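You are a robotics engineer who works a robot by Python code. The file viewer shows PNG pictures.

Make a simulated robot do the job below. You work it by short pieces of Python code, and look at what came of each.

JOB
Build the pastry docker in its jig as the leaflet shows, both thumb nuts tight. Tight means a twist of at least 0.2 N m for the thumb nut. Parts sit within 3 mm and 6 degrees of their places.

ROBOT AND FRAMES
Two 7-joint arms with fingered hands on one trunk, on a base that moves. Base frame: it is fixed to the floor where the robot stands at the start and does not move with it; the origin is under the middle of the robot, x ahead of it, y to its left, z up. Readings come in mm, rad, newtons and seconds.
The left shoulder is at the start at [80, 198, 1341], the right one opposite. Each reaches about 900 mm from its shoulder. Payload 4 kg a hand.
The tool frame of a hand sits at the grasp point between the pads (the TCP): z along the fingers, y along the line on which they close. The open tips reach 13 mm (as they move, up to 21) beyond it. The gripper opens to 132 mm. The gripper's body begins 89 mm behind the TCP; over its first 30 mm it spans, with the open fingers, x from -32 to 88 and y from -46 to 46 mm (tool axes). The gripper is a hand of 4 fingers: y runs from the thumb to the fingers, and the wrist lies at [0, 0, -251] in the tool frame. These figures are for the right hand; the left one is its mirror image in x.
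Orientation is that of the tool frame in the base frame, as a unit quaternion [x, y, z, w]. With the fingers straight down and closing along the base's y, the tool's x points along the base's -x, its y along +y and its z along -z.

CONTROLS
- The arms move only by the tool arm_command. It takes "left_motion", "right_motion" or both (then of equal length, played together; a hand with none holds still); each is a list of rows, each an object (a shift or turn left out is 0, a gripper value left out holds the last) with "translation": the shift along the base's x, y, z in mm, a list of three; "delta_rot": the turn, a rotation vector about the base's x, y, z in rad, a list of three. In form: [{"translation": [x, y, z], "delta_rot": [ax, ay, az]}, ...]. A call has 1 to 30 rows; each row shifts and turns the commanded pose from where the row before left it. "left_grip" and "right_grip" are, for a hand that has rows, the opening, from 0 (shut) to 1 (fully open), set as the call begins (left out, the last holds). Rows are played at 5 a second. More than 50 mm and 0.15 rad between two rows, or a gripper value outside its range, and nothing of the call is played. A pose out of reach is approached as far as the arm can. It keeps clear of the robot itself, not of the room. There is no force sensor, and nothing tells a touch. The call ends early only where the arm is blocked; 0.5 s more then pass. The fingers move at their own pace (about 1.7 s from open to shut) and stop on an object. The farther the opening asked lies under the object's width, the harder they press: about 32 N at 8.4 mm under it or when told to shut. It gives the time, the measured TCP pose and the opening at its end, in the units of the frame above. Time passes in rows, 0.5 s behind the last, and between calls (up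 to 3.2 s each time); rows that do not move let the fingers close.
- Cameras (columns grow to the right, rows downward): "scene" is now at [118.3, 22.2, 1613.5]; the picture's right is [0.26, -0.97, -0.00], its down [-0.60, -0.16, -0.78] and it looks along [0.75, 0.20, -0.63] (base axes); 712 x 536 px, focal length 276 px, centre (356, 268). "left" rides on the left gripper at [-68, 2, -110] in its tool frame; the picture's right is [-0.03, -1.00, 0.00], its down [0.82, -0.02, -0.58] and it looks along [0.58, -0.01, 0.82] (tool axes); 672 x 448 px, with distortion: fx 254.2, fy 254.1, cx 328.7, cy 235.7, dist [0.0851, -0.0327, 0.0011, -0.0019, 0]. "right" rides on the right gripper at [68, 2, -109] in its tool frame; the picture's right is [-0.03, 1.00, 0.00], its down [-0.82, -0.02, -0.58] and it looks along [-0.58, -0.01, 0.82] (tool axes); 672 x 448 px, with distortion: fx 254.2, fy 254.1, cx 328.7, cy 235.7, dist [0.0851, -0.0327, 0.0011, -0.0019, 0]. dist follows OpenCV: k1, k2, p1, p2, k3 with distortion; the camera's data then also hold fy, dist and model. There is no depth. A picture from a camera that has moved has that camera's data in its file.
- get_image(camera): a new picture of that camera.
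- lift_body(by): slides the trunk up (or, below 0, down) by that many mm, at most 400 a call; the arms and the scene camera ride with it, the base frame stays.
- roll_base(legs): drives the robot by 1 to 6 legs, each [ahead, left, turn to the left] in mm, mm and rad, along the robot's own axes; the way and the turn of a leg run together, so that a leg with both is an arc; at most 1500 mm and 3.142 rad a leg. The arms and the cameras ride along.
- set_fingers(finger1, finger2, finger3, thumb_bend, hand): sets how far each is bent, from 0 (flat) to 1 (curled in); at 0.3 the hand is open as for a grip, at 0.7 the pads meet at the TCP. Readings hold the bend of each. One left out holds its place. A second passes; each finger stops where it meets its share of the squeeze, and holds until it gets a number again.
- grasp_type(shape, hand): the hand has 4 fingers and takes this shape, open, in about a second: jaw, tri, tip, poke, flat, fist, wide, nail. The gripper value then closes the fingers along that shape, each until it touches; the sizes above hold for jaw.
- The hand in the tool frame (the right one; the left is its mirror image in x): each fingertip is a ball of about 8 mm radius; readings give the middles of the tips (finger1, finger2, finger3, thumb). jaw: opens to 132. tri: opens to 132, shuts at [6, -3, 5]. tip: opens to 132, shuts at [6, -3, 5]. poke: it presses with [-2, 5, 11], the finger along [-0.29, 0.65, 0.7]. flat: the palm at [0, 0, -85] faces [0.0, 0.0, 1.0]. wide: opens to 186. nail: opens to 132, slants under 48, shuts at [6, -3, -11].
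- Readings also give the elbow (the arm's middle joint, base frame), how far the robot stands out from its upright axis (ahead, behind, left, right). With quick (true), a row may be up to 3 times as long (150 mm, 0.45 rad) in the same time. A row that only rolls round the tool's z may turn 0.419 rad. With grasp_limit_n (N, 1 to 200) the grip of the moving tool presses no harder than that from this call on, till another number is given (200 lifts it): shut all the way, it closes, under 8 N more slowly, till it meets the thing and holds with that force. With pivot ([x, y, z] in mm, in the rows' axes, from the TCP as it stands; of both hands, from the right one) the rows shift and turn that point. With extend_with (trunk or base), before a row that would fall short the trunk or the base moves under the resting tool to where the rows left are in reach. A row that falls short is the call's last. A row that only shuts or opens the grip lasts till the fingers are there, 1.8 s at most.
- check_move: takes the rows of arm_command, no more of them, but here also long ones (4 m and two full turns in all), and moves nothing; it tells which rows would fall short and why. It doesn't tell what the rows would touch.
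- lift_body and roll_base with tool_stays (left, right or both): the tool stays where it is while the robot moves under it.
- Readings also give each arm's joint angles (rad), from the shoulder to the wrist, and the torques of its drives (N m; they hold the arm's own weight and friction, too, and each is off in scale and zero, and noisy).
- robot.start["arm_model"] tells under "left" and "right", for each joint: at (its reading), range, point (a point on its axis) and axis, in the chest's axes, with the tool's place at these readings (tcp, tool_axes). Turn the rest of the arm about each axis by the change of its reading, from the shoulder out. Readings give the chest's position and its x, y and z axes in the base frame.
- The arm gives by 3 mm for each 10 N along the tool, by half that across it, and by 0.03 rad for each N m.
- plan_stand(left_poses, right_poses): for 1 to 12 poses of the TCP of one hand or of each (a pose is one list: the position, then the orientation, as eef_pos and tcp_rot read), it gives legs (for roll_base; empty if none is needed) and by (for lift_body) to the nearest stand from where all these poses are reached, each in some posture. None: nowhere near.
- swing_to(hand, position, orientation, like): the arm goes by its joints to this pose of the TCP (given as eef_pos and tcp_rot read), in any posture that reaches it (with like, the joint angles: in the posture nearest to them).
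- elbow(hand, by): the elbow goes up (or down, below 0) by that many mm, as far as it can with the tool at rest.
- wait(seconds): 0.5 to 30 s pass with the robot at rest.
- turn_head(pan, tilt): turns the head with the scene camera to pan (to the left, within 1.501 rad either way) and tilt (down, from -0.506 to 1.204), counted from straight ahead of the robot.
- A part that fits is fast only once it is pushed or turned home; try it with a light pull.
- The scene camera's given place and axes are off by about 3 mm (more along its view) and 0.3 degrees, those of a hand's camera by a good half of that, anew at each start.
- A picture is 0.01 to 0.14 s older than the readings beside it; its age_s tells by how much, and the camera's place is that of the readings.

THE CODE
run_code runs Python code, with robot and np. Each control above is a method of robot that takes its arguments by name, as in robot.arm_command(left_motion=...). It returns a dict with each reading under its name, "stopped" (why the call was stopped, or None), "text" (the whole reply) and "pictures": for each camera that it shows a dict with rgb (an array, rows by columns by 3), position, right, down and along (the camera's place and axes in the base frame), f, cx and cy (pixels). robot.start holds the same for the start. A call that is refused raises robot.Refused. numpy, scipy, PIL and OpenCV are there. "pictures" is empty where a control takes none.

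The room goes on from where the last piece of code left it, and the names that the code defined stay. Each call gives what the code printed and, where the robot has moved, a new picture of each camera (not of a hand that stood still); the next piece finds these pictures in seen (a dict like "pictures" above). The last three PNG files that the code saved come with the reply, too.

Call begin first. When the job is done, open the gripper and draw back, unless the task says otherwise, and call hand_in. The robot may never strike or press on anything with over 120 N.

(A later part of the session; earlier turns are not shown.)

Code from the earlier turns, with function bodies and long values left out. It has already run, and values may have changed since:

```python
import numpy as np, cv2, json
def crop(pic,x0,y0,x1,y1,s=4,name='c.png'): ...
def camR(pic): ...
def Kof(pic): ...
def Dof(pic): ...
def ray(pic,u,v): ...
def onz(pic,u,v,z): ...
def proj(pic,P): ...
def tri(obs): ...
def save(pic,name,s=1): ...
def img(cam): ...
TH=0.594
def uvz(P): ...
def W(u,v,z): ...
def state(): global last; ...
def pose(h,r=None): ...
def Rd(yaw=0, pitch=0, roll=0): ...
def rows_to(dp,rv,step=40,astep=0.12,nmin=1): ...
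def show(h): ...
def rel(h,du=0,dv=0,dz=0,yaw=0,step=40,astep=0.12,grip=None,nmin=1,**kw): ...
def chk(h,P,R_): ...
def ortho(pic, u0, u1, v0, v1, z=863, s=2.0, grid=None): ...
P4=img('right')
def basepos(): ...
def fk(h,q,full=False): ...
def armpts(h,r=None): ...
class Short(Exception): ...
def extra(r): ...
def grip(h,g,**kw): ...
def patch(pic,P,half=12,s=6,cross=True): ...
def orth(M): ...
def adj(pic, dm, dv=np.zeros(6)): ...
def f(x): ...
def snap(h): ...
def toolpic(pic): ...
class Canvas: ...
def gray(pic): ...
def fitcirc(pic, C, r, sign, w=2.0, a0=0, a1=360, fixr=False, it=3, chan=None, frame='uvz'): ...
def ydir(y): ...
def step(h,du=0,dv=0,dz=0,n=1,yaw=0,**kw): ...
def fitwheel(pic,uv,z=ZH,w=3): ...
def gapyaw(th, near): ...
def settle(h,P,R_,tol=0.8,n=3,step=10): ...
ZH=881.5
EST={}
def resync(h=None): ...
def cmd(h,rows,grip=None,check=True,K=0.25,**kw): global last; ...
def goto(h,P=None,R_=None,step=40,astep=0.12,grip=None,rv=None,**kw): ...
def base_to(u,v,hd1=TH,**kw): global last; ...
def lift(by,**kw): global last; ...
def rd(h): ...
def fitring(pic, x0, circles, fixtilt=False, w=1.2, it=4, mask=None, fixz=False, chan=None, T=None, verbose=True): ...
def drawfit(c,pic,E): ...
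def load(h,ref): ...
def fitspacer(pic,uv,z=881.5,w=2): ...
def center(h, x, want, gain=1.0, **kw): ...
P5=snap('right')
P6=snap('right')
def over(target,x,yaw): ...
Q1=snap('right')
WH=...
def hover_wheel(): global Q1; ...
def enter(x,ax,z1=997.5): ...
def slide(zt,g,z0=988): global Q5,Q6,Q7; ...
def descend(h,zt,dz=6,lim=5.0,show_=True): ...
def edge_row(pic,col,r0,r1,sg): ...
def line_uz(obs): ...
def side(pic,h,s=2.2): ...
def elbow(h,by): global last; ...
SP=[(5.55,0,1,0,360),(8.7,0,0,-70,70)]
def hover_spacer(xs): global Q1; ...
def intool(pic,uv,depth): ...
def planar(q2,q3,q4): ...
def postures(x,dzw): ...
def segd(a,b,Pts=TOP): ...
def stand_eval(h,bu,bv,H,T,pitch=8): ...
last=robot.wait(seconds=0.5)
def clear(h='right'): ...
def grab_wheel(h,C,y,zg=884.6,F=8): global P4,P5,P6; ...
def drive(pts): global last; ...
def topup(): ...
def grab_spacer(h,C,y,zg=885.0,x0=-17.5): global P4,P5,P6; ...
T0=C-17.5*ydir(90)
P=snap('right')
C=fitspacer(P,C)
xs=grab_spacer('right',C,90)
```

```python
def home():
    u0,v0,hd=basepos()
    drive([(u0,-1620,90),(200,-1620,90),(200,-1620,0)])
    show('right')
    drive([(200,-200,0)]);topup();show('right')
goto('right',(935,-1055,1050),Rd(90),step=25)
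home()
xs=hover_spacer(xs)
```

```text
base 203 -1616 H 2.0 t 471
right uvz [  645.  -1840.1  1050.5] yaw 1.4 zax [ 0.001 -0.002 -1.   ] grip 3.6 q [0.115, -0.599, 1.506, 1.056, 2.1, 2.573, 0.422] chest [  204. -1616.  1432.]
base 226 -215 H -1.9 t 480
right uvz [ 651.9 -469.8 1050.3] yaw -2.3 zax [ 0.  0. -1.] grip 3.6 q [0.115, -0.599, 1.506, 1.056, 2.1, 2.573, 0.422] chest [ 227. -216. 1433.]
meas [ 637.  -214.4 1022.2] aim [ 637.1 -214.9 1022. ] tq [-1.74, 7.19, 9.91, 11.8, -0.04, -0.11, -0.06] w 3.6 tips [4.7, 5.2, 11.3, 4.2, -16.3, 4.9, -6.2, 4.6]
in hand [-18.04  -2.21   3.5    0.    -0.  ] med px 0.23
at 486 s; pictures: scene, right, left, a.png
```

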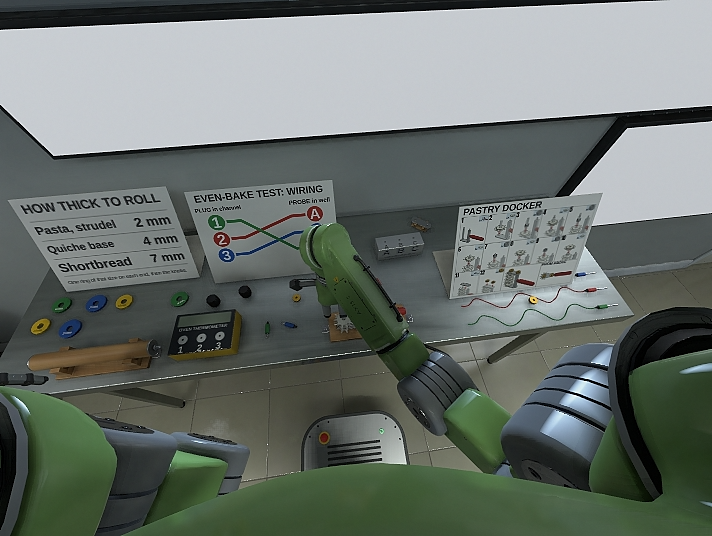

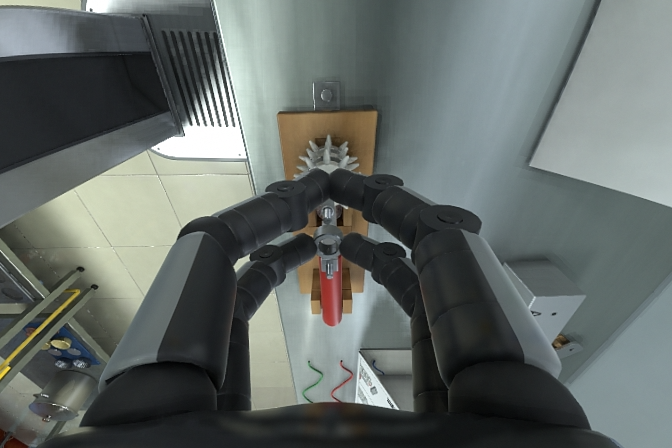

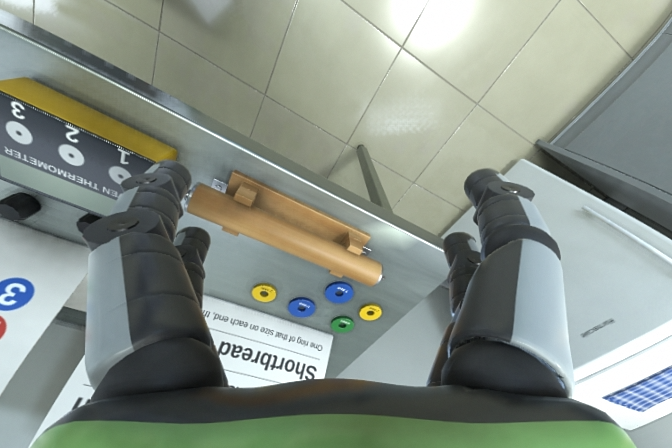

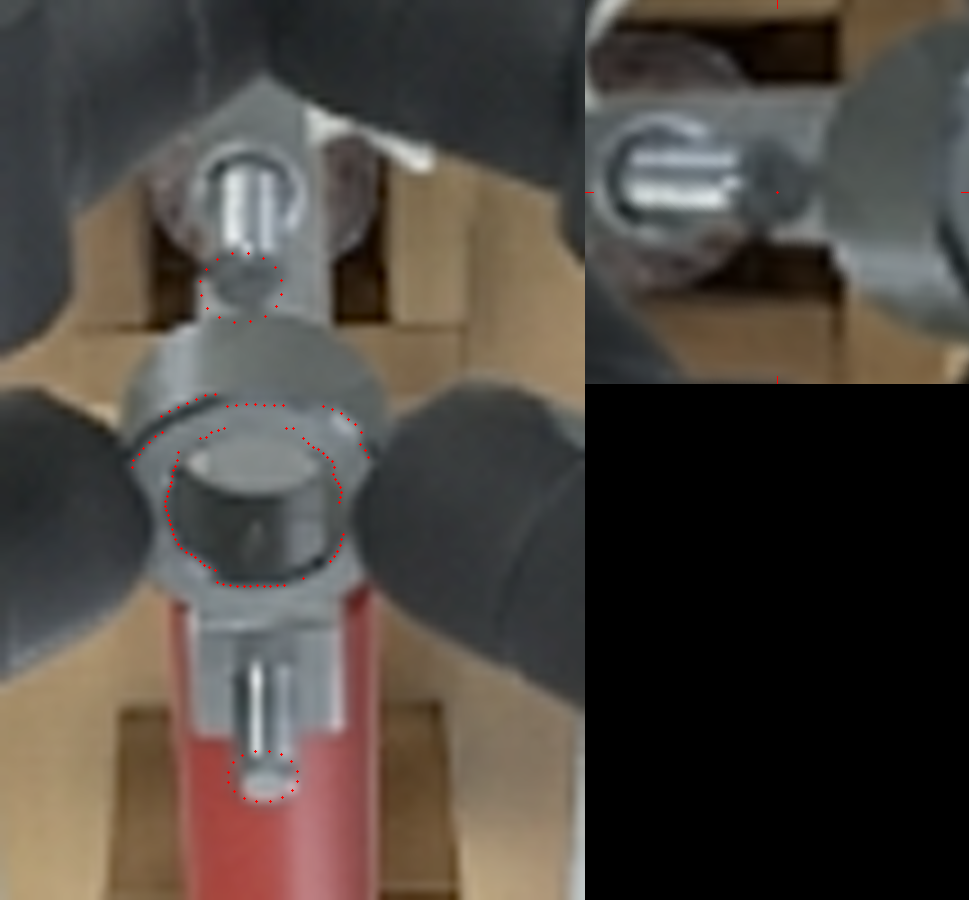

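```python
def enter_spacer(px,xs,bias=-0.5):
    c=Canvas(Q1,300,190,365,290,9)
    st=intool(Q1,c.inv(*px),(EST['right'][0][2]+Q1['tcp'][2])/2-991.5);print(st)
    d=center('right',st+[bias,0,0],xs,K=0);print(uvz(d))
    ims=[]
    goto('right',uvz(EST['right'][0])*[1,1,0]+[0,0,1008],step=8,K=0);rd('right')
    ok=descend('right',998,3.4,show_=False);ims.append(snap('right'))
    if ok: ok=descend('right',995,3);ims.append(snap('right'))
    save(np.hstack([Canvas(q,302,212,357,277,12,1.5).im for q in ims]),'a.png')
enter_spacer((249,281),xs)
```

```text
[-18.457  -2.685  30.625]
[-0.479 -0.921  0.   ]
meas [ 637.6 -214.3 1009.1] aim [ 636.6 -215.8 1008. ] tq [-1.05, 6.56, 9.65, 11.56, -0.08, -0.12, -0.06] w 3.6 tips [4.7, 5.2, 11.3, 4.2, -16.3, 4.9, -6.2, 4.6]
meas [ 638.  -215.7  993.4] aim [ 636.6 -215.8  995. ] tq [-1.66, 7.46, 8.7, 11.86, -0.04, -0.02, -0.02] w 3.6 tips [4.7, 5.2, 11.3, 4.2, -16.3, 4.9, -6.2, 4.6]
at 490 s; pictures: scene, right, a.png
```

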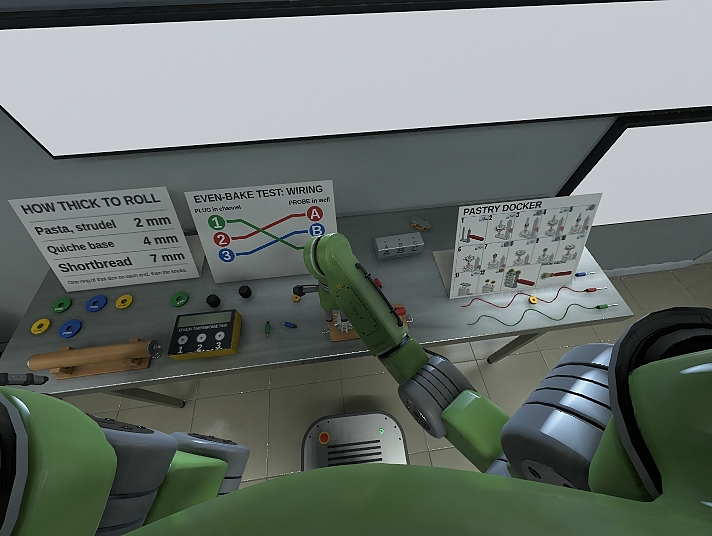

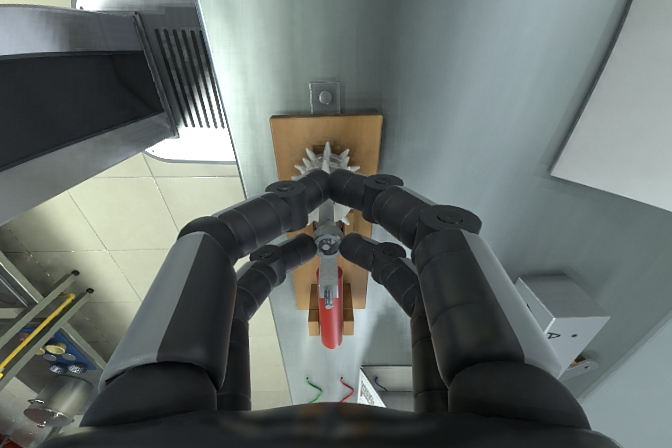

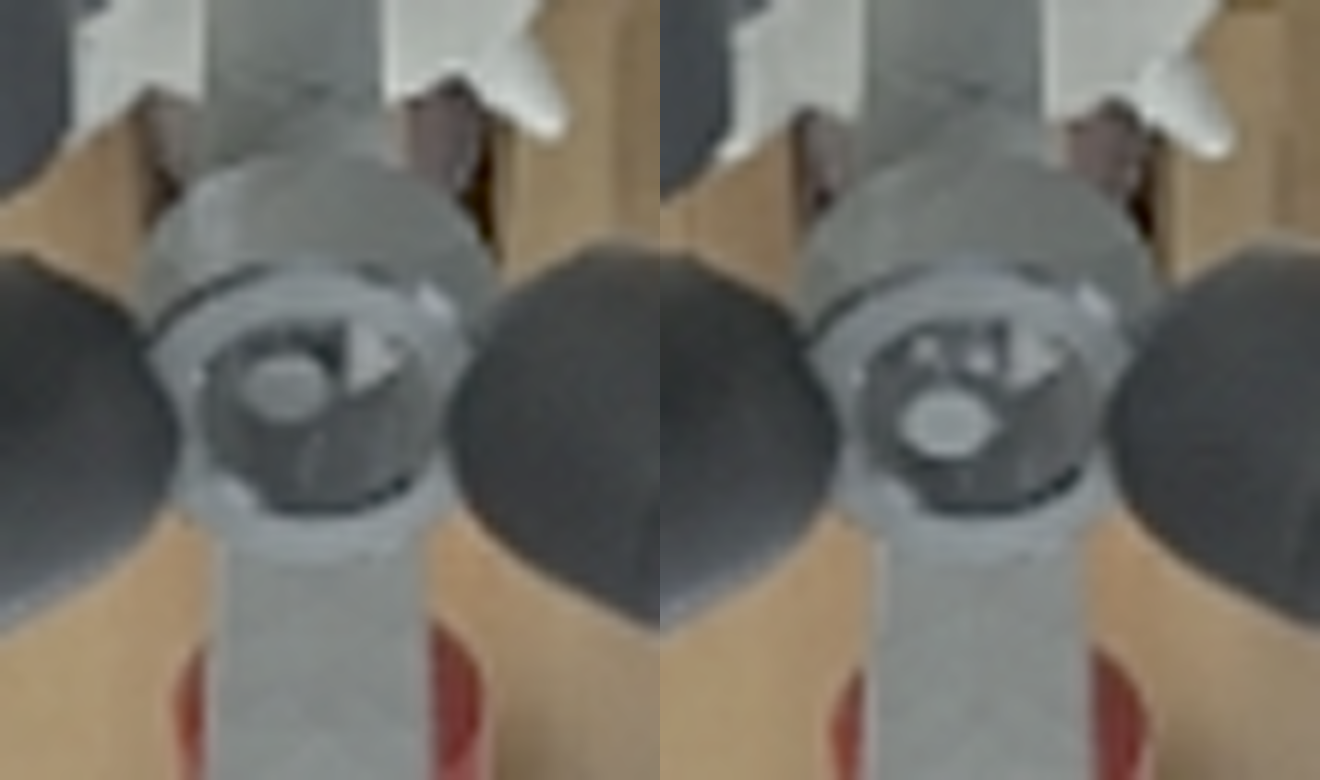

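```python
step('right',du=-1.4,K=0)
slide(952,0.25)
```

```text
meas [ 635.9 -214.8  987.7] aim [ 635.2 -215.8  988.1] tq [-1.65, 6.91, 8.98, 11.02, -0.07, -0.18, -0.08] w 3.6 tips [4.7, 5.2, 11.3, 4.2, -16.3, 4.9, -6.2, 4.6]
meas [ 634.2 -216.1  978.6] aim [ 635.2 -215.8  979.1] tq [-0.68, 6.21, 9.29, 10.82, -0.48, -0.18, -0.14] w 3.6 tips [4.7, 5.2, 11.3, 4.2, -16.3, 4.9, -6.2, 4.6]
meas [ 634.7 -214.8  950.7] aim [ 635.2 -215.8  952. ] tq [-0.46, 5.77, 8.77, 11.02, -0.29, -0.12, -0.04] w 3.6 tips [4.7, 5.2, 11.3, 4.2, -16.3, 4.9, -6.2, 4.6]
at 499 s; pictures: scene, right, a.png
```

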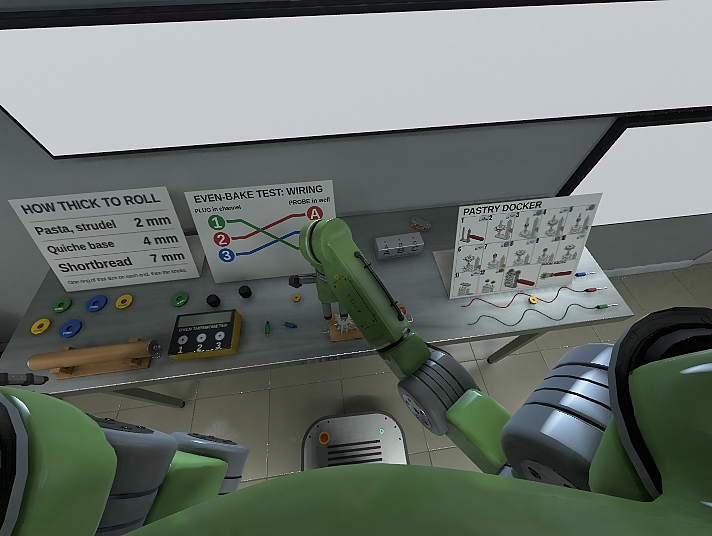

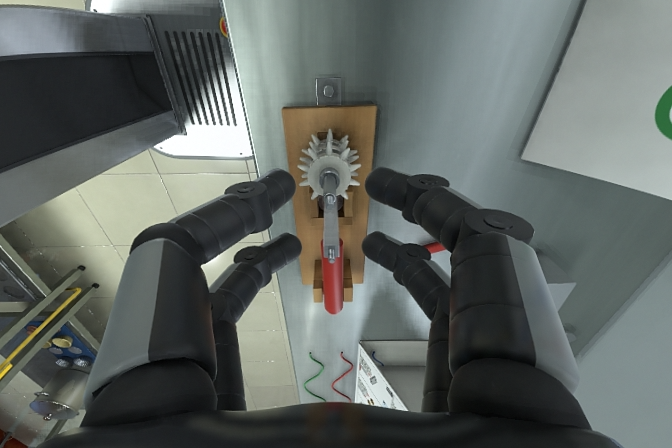

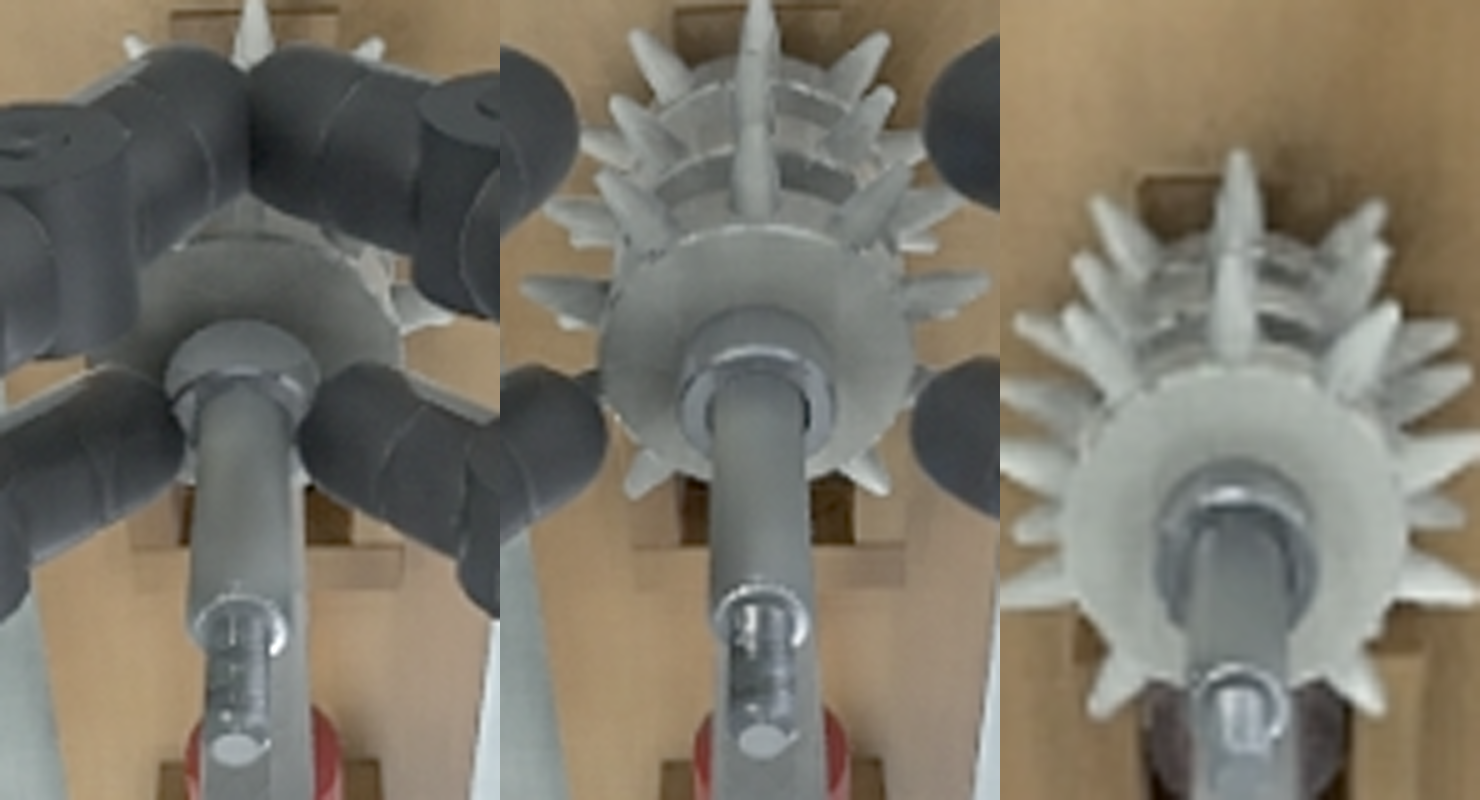

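```python
def away(v=-1490,u=698):
    goto('right',(650,-330,1050),Rd(-45))
    goto('right',(650,-440,1050),Rd(0))
    drive([(170,-1620,0)]);drive([(170,-1620,90)]);drive([(u,-1620,90)]);topup();drive([(u,v,90)]);show('right')
def home():
    u0,v0,hd=basepos()
    drive([(u0,-1620,90),(170,-1620,90),(170,-1620,0)])
    drive([(170,-200,0)]);drive([(200,-200,0)]);topup();show('right')
grip('right',0.42)
away(-1455)
goto('right',(975,-900,985),Rd(90),step=20);clear()
P=snap('right');PE3=P;C,th=fitwheel(P,(992,-863),ZH);y=gapyaw(th,85);print(y)
save(ortho(P,880,1120,-1060,-720,ZH,3.5,grid=20),'a.png')
```

```text
base 159 -1637 H -0.9 t 512
base 170 -1618 H 87.1 t 517
base 722 -1627 H 89.4 t 522
base 693 -1457 H 89.7 t 525
right uvz [  905.2 -1025.2  1049.1] yaw 91.6 zax [-0.003 -0.004 -1.   ] grip 54.3 q [0.038, -0.646, 1.555, 1.042, 2.115, 2.555, 0.475] chest [  691. -1453.  1428.]
  off the aim by [-2.9 -1.1  3.7] [ 0.004 -0.     0.003]
pitch 12.4 leaflet gap 99 panel gap 38 wrist [ 972. -903. 1240.] elbow [  919. -1205.  1210.]
wheel [ 992.2  -863.85  881.5 ] 18.83 0.11 hole [ 992.28 -863.97  881.5 ] 5.49 0.06 spike -15.7
92.27431386636435
at 528 s; pictures: scene, right, left, a.png
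```

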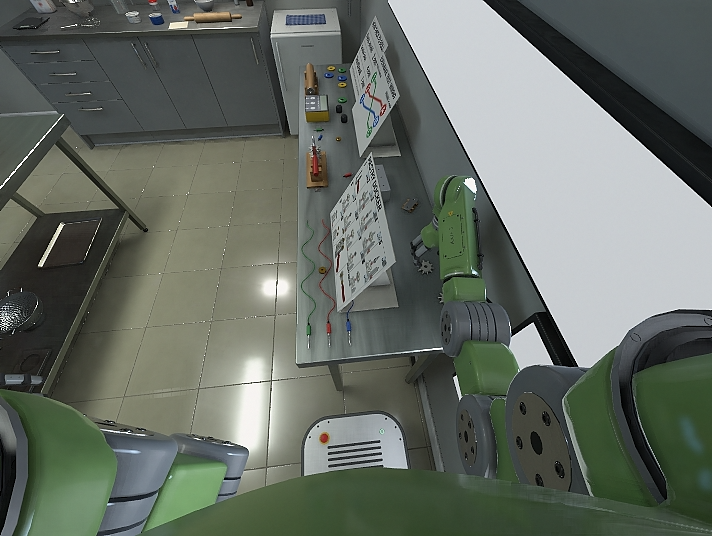

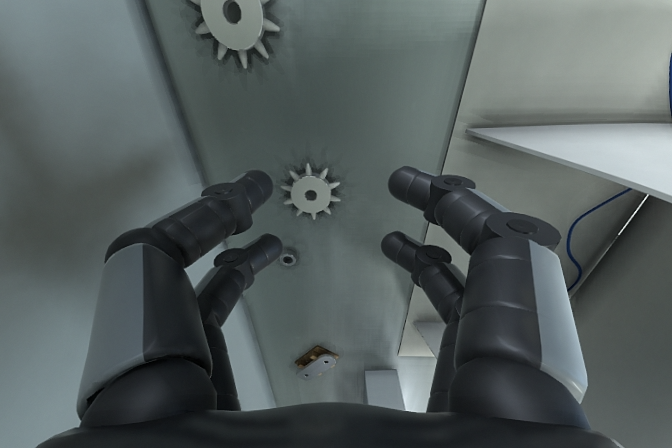

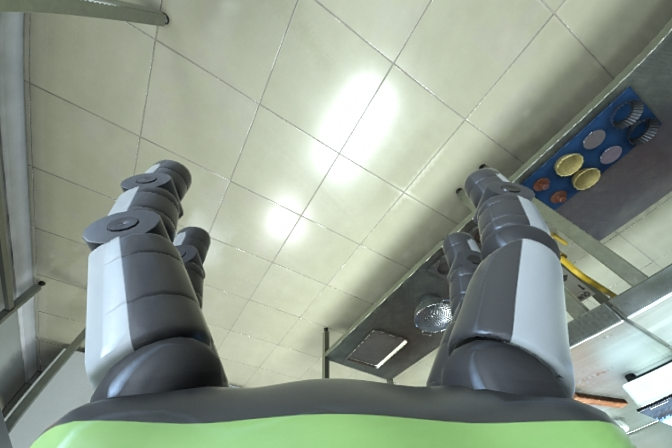

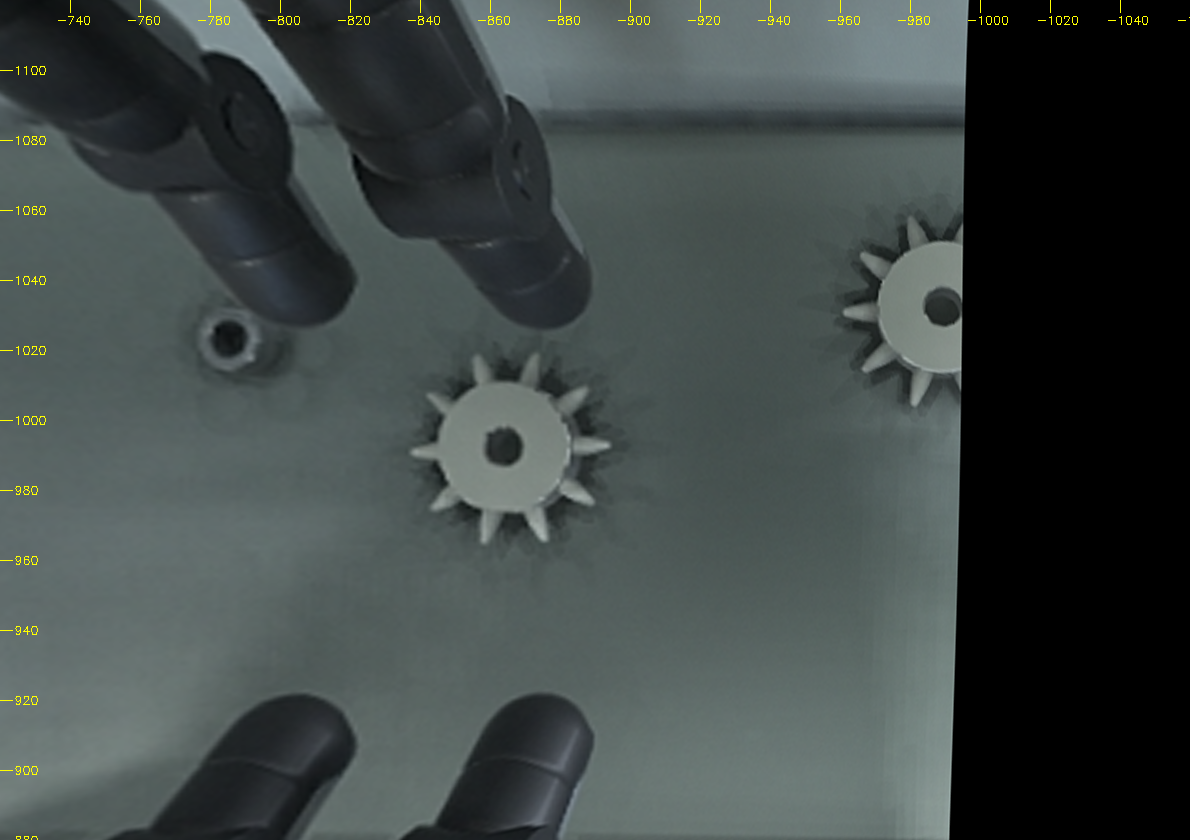

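```python
goto('right',(985,C[1],945),Rd(y),step=15);clear()
goto('right',(C[0],C[1],910),Rd(y),step=12);clear()
P=snap('right');C,th=fitwheel(P,C,ZH)
xw=grab_wheel('right',C,y)
```

```text
pitch 4.3 leaflet gap 93 panel gap 28 wrist [ 985. -864. 1200.] elbow [  929. -1166.  1213.]
pitch -1.1 leaflet gap 93 panel gap 40 wrist [ 992. -864. 1161.] elbow [  933. -1163.  1203.]
wheel [ 991.07 -863.71  881.5 ] 18.91 0.06 hole [ 991.03 -863.7   881.5 ] 5.54 0.12 spike -15.8
meas [ 993.  -864.   888.8] aim [ 991.5 -863.8  890.4] tq [-1.96, 12.66, 9.54, 11.14, -0.2, -0.15, -0.11] w 51.2 tips [33.8, 5.0, 33.9, 5.5, -33.0, 5.5, -34.2, 4.9]
pitch -4.0 leaflet gap 93 panel gap 54 wrist [ 994. -865. 1141.] elbow [  934. -1161.  1198.]
in hand [ 0.3   0.8   8.13 -0.    0.  ] med px 0.09
meas [ 991.3 -863.7  888. ] aim [ 990.9 -863.9  887.5] tq [-0.91, 12.3, 9.74, 11.34, -0.14, -0.2, -0.14] w 51.3 tips [33.8, 5.0, 33.9, 5.5, -34.3, 4.4, -34.2, 4.9]
meas [ 991.3 -862.9  885.1] aim [ 990.9 -863.9  884.6] tq [-1.53, 12.19, 9.39, 11.26, -0.27, 0.02, 0.05] w 51.3 tips [33.8, 5.0, 33.9, 5.5, -34.3, 4.4, -34.2, 4.9]
meas [ 990.9 -862.4  886.6] aim [ 990.9 -863.9  884.6] tq [-1.53, 11.86, 8.12, 9.85, -0.2, -0.12, -0.09] w 24.2 tips [18.1, 4.0, 17.7, 3.5, -18.1, 4.9, -18.3, 3.7]
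meas [ 990.2 -863.7  910.1] aim [ 990.7 -863.9  909. ] tq [-2.35, 12.12, 10.24, 11.19, -0.35, -0.02, -0.09] w 22.7 tips [16.8, 3.9, 17.7, 3.5, -17.6, 4.9, -16.7, 3.7]
in hand [ 1.59 -0.55  4.92  2.18 -2.09] med px 0.17
at 537 s; pictures: scene, right, a.png
```

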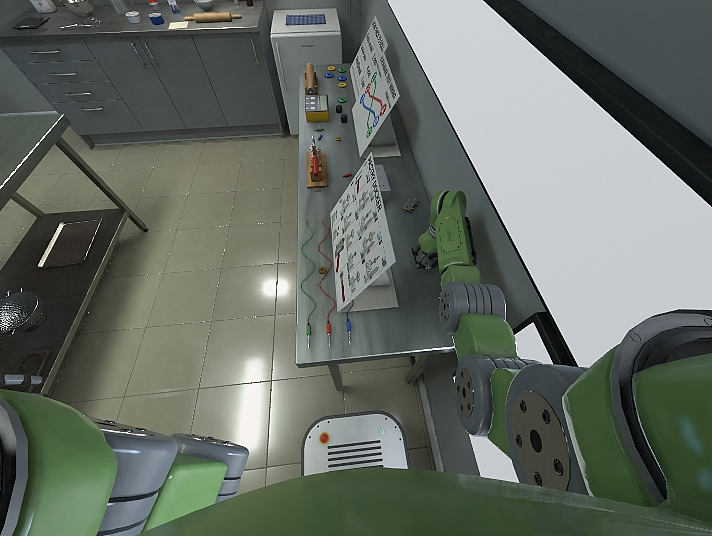

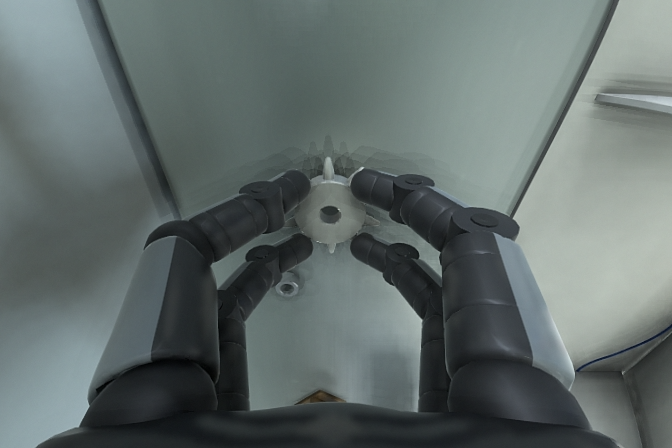

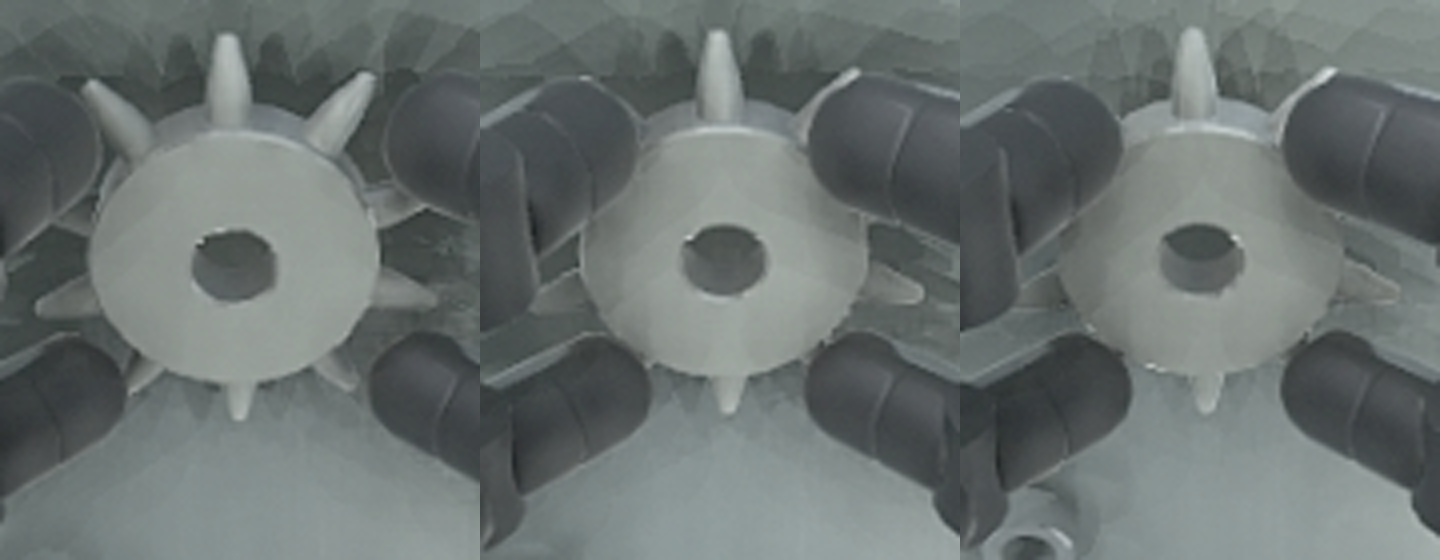

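```python
goto('right',(975,-880,960),Rd(90),step=15)
goto('right',(930,-1020,1050),Rd(90),step=25);rd('right')
Pa=snap('right');last=robot.wait(seconds=4);Pb=snap('right');rd('right')
for q in (Pa,Pb): fitring(q,xw,WH,w=1.0)
save(np.hstack([Canvas(q,270,150,390,290,4,1.5).im for q in (P6,Pa,Pb)]),'a.png')
```

```text
meas [  929.3 -1020.4  1052.3] aim [  929.8 -1020.1  1050.6] tq [-1.42, 4.67, 9.35, 11.42, -0.07, -0.11, -0.08] w 21.2 tips [18.1, 5.0, 18.1, 4.0, -17.6, 4.9, -16.6, 5.3]
meas [  929.6 -1020.3  1052.2] aim [  929.8 -1020.1  1050.6] tq [-1.92, 5.09, 9.38, 10.84, -0.13, -0.17, -0.17] w 21.2 tips [18.1, 5.0, 18.1, 4.0, -17.6, 4.9, -16.6, 5.3]
in hand [ 0.33 -0.23  5.73 -0.8   0.61] med px 0.25
in hand [ 0.3  -0.26  6.02  0.14  0.18] med px 0.33
at 544 s; pictures: scene, right, a.png
```

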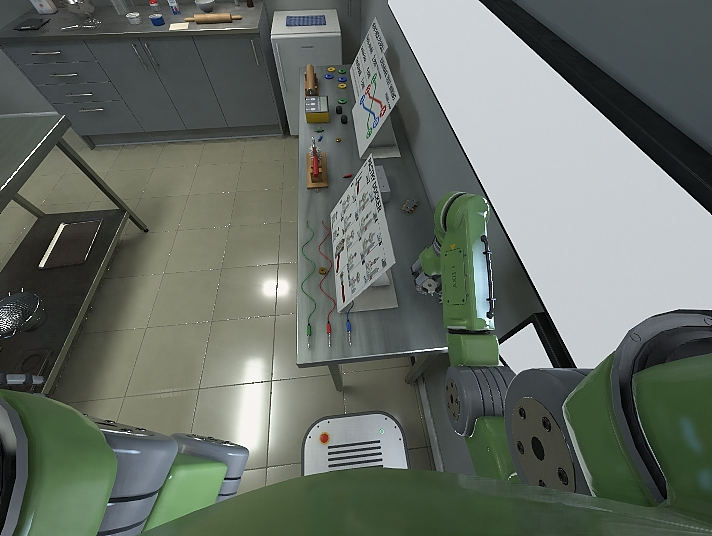

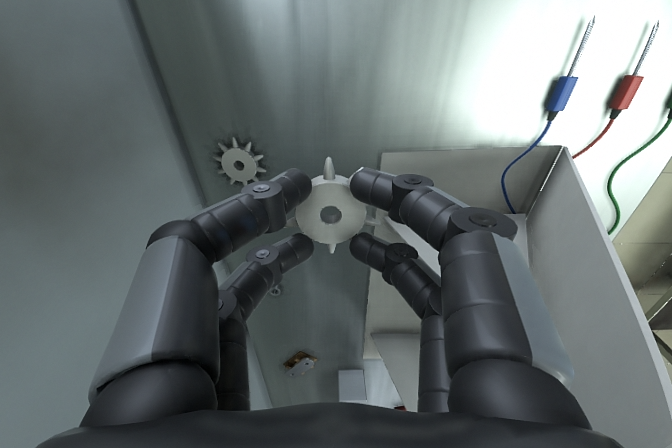

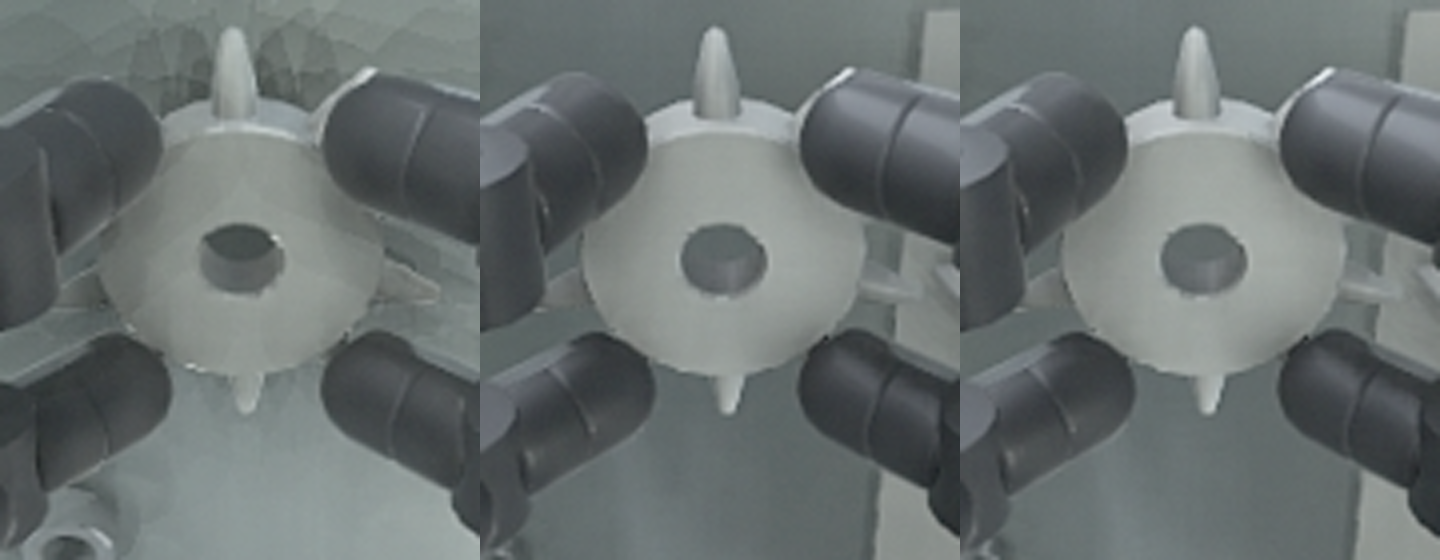

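```python
home();rd('right')
xw=hover_wheel()
```

```text
base 174 -1615 H 1.0 t 553
base 210 -199 H -1.6 t 562
base 195 -200 H 0.5 t 564
right uvz [ 633.9 -431.1 1051.7] yaw 0.5 zax [-0.003 -0.003 -1.   ] grip 21.2 q [0.106, -0.59, 1.497, 1.061, 2.086, 2.59, 0.403] chest [ 199. -197. 1433.]
meas [ 633.9 -431.1 1051.7] aim [ 633.9 -431.1 1051.7] tq [-0.76, 4.77, 10.12, 11.26, -0.26, -0.14, -0.18] w 21.2 tips [18.1, 5.0, 18.1, 4.0, -17.6, 4.9, -16.6, 5.3]
meas [ 634.4 -262.8 1031.1] aim [ 634.7 -262.3 1030.5] tq [-1.38, 6.09, 9.33, 11.14, -0.15, -0.05, -0.18] w 21.2 tips [18.1, 5.0, 18.1, 4.0, -17.2, 4.4, -16.6, 5.3]
in hand [-0.81 -0.73  7.61 -0.3  -4.55] med px 0.09
at 569 s; pictures: scene, right, left, a.png
```

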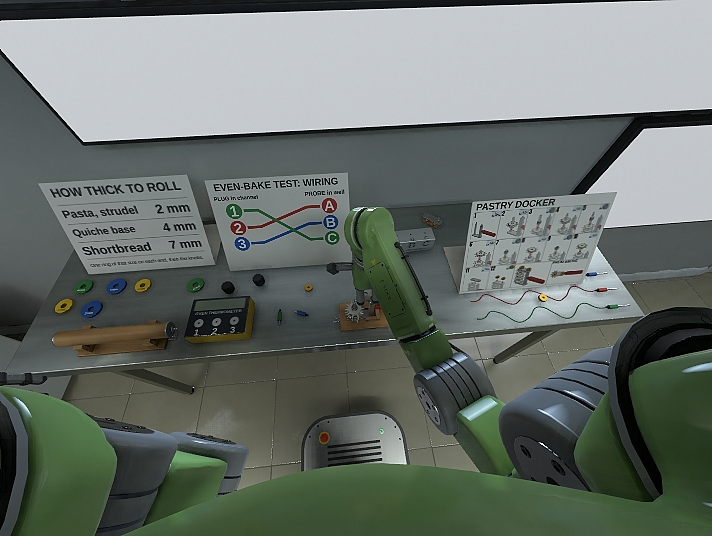

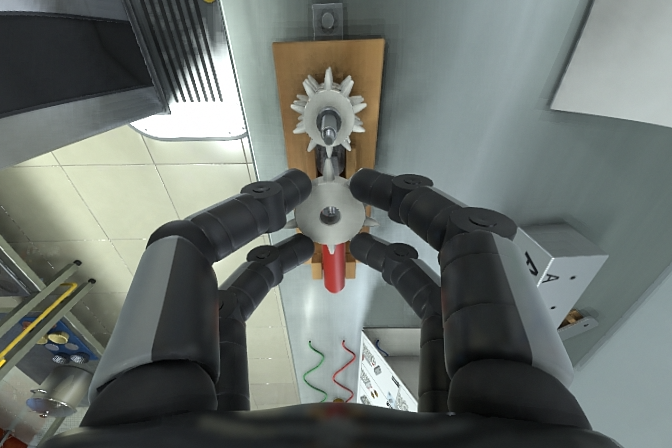

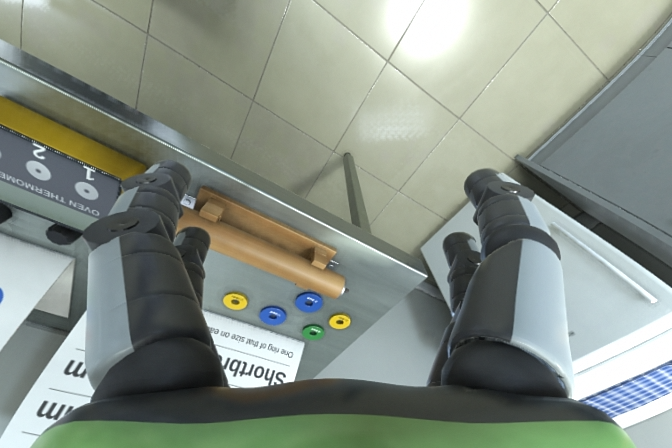

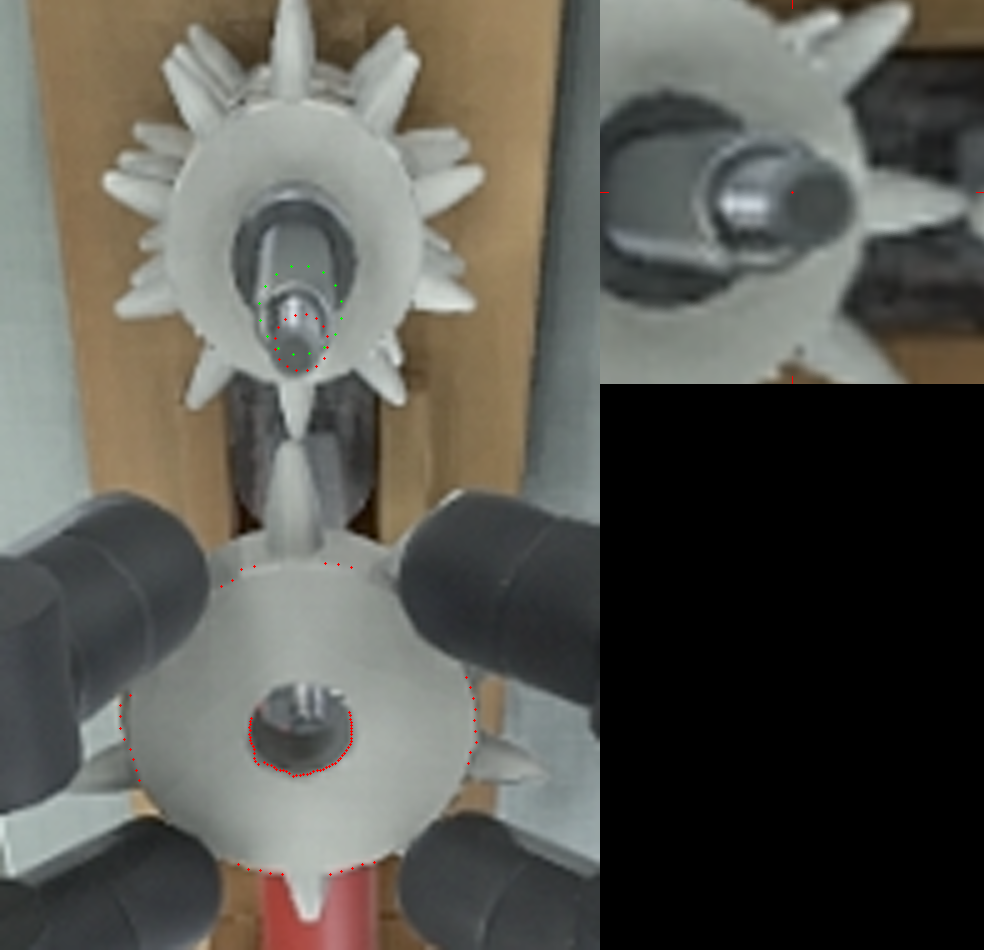

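```python
ok,ims=enter((0.1,-0.6),(634.7,-233.2),997)
save(np.hstack([Canvas(q,300,180,360,255,10,1.5).im for q in ims]),'a.png')
```

```text
meas [ 634.2 -234.1 1017.9] aim [ 635.  -233.5 1016.5] tq [-1.61, 6.98, 9.35, 11.21, -0.03, -0.1, -0.03] w 21.2 tips [18.1, 5.0, 18.1, 4.0, -17.2, 4.4, -16.6, 5.3]
meas [ 635.6 -234.4 1011.7] aim [ 635.4 -233.6 1011.2] tq [-1.93, 7.26, 9.6, 12.16, -0.05, -0.13, -0.11] w 21.2 tips [18.1, 5.0, 18.1, 4.0, -17.2, 4.4, -16.6, 5.3]
meas [ 635.3 -233.2 1009. ] aim [ 635.4 -233.6 1007.7] tq [-1.97, 7.06, 9.11, 12.18, -0.09, -0.16, -0.03] w 21.2 tips [18.1, 5.0, 18.1, 4.0, -17.2, 4.4, -16.6, 5.3]
meas [ 635.1 -231.5 1006.3] aim [ 635.4 -233.6 1004.2] tq [-1.56, 7.04, 9.46, 11.46, -0.09, -0.12, -0.01] w 21.2 tips [18.1, 5.0, 18.1, 4.0, -17.2, 4.4, -16.6, 5.3]
meas [ 634.2 -234.1 1000.8] aim [ 635.4 -233.6 1000.7] tq [-1.42, 7.24, 9.78, 11.83, -0.12, -0.19, -0.01] w 21.2 tips [18.1, 5.0, 18.1, 4.0, -17.2, 4.4, -16.6, 5.3]
meas [ 634.2 -233.9 1000.4] aim [ 635.4 -233.6 1000. ] tq [-1.22, 7.4, 9.39, 11.69, -0.16, -0.19, -0.12] w 21.2 tips [18.1, 5.0, 18.1, 4.0, -17.2, 4.4, -16.6, 5.3]
meas [ 636.  -233.9  998.3] aim [ 635.4 -233.6  997. ] tq [-1.11, 7.63, 9.38, 10.35, -0.17, 0.0, -0.05] w 21.2 tips [18.1, 5.0, 18.1, 4.0, -17.2, 4.4, -16.6, 5.3]
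at 573 s; pictures: scene, right, a.png
```

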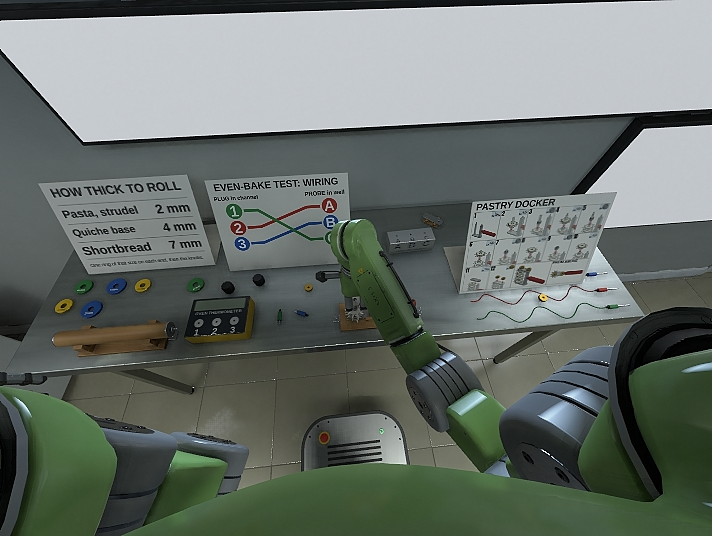

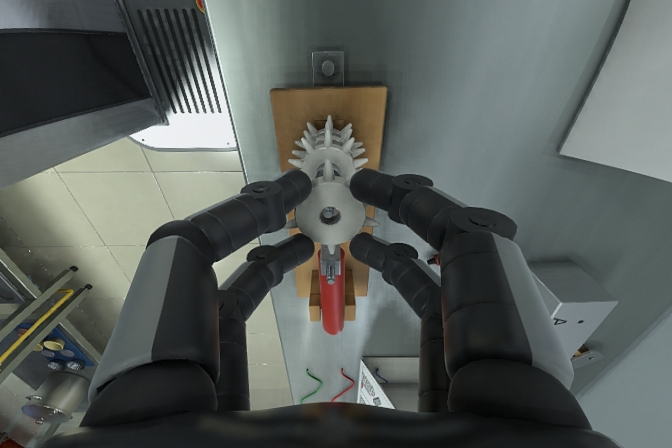

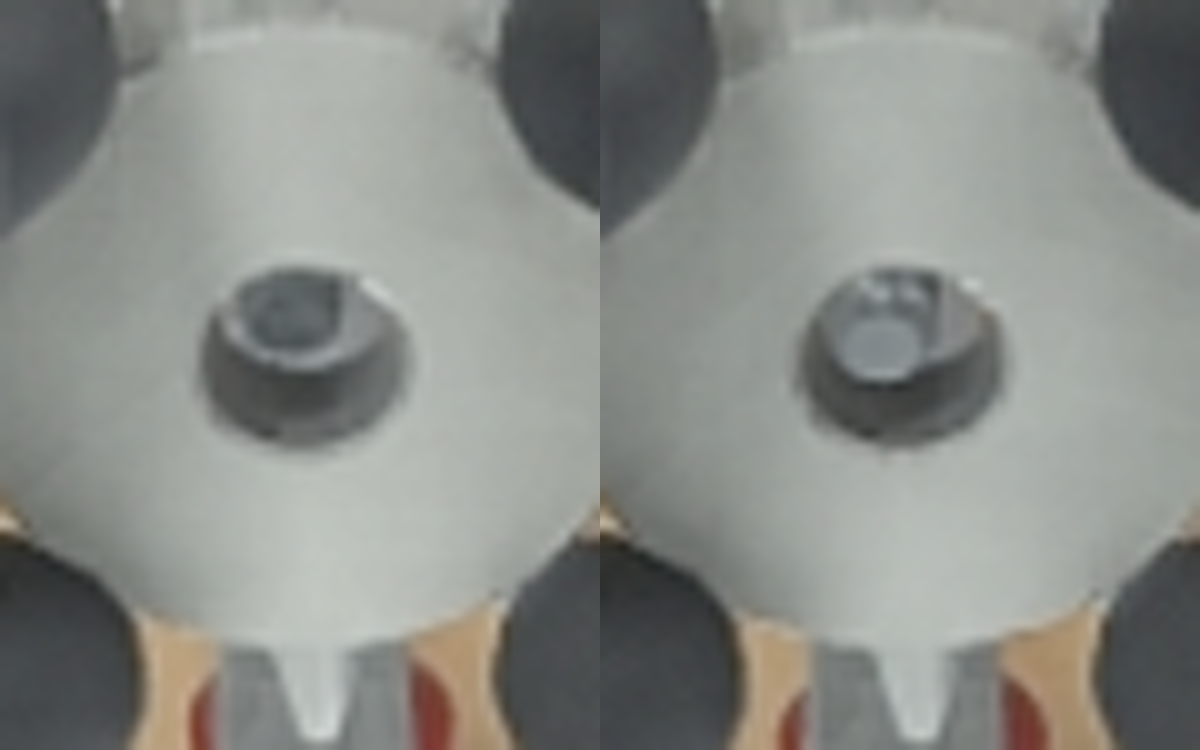

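```python
step('right',du=-1.0,dv=0.3,K=0)
slide(964.3,0.36)
```

```text
meas [ 633.9 -232.6  988.9] aim [ 634.4 -233.3  988. ] tq [-1.78, 6.65, 8.87, 11.78, 0.14, -0.02, -0.06] w 21.3 tips [18.1, 5.0, 18.1, 4.0, -16.4, 4.0, -16.6, 5.3]
meas [ 635.2 -231.7  979.7] aim [ 634.4 -233.3  979. ] tq [-1.36, 6.53, 9.65, 11.35, 0.08, -0.01, -0.11] w 21.3 tips [18.1, 5.0, 18.1, 4.0, -16.4, 4.0, -16.6, 5.3]
meas [ 634.9 -230.5  963.8] aim [ 634.4 -233.3  964.3] tq [-1.34, 7.1, 9.54, 12.24, 0.22, -0.09, -0.03] w 21.3 tips [18.1, 5.0, 18.1, 4.0, -16.4, 4.0, -16.6, 5.3]
  off the aim by [-1.5  4.1  3.7] [-0.003 -0.     0.001]
at 582 s; pictures: scene, right, a.png
```

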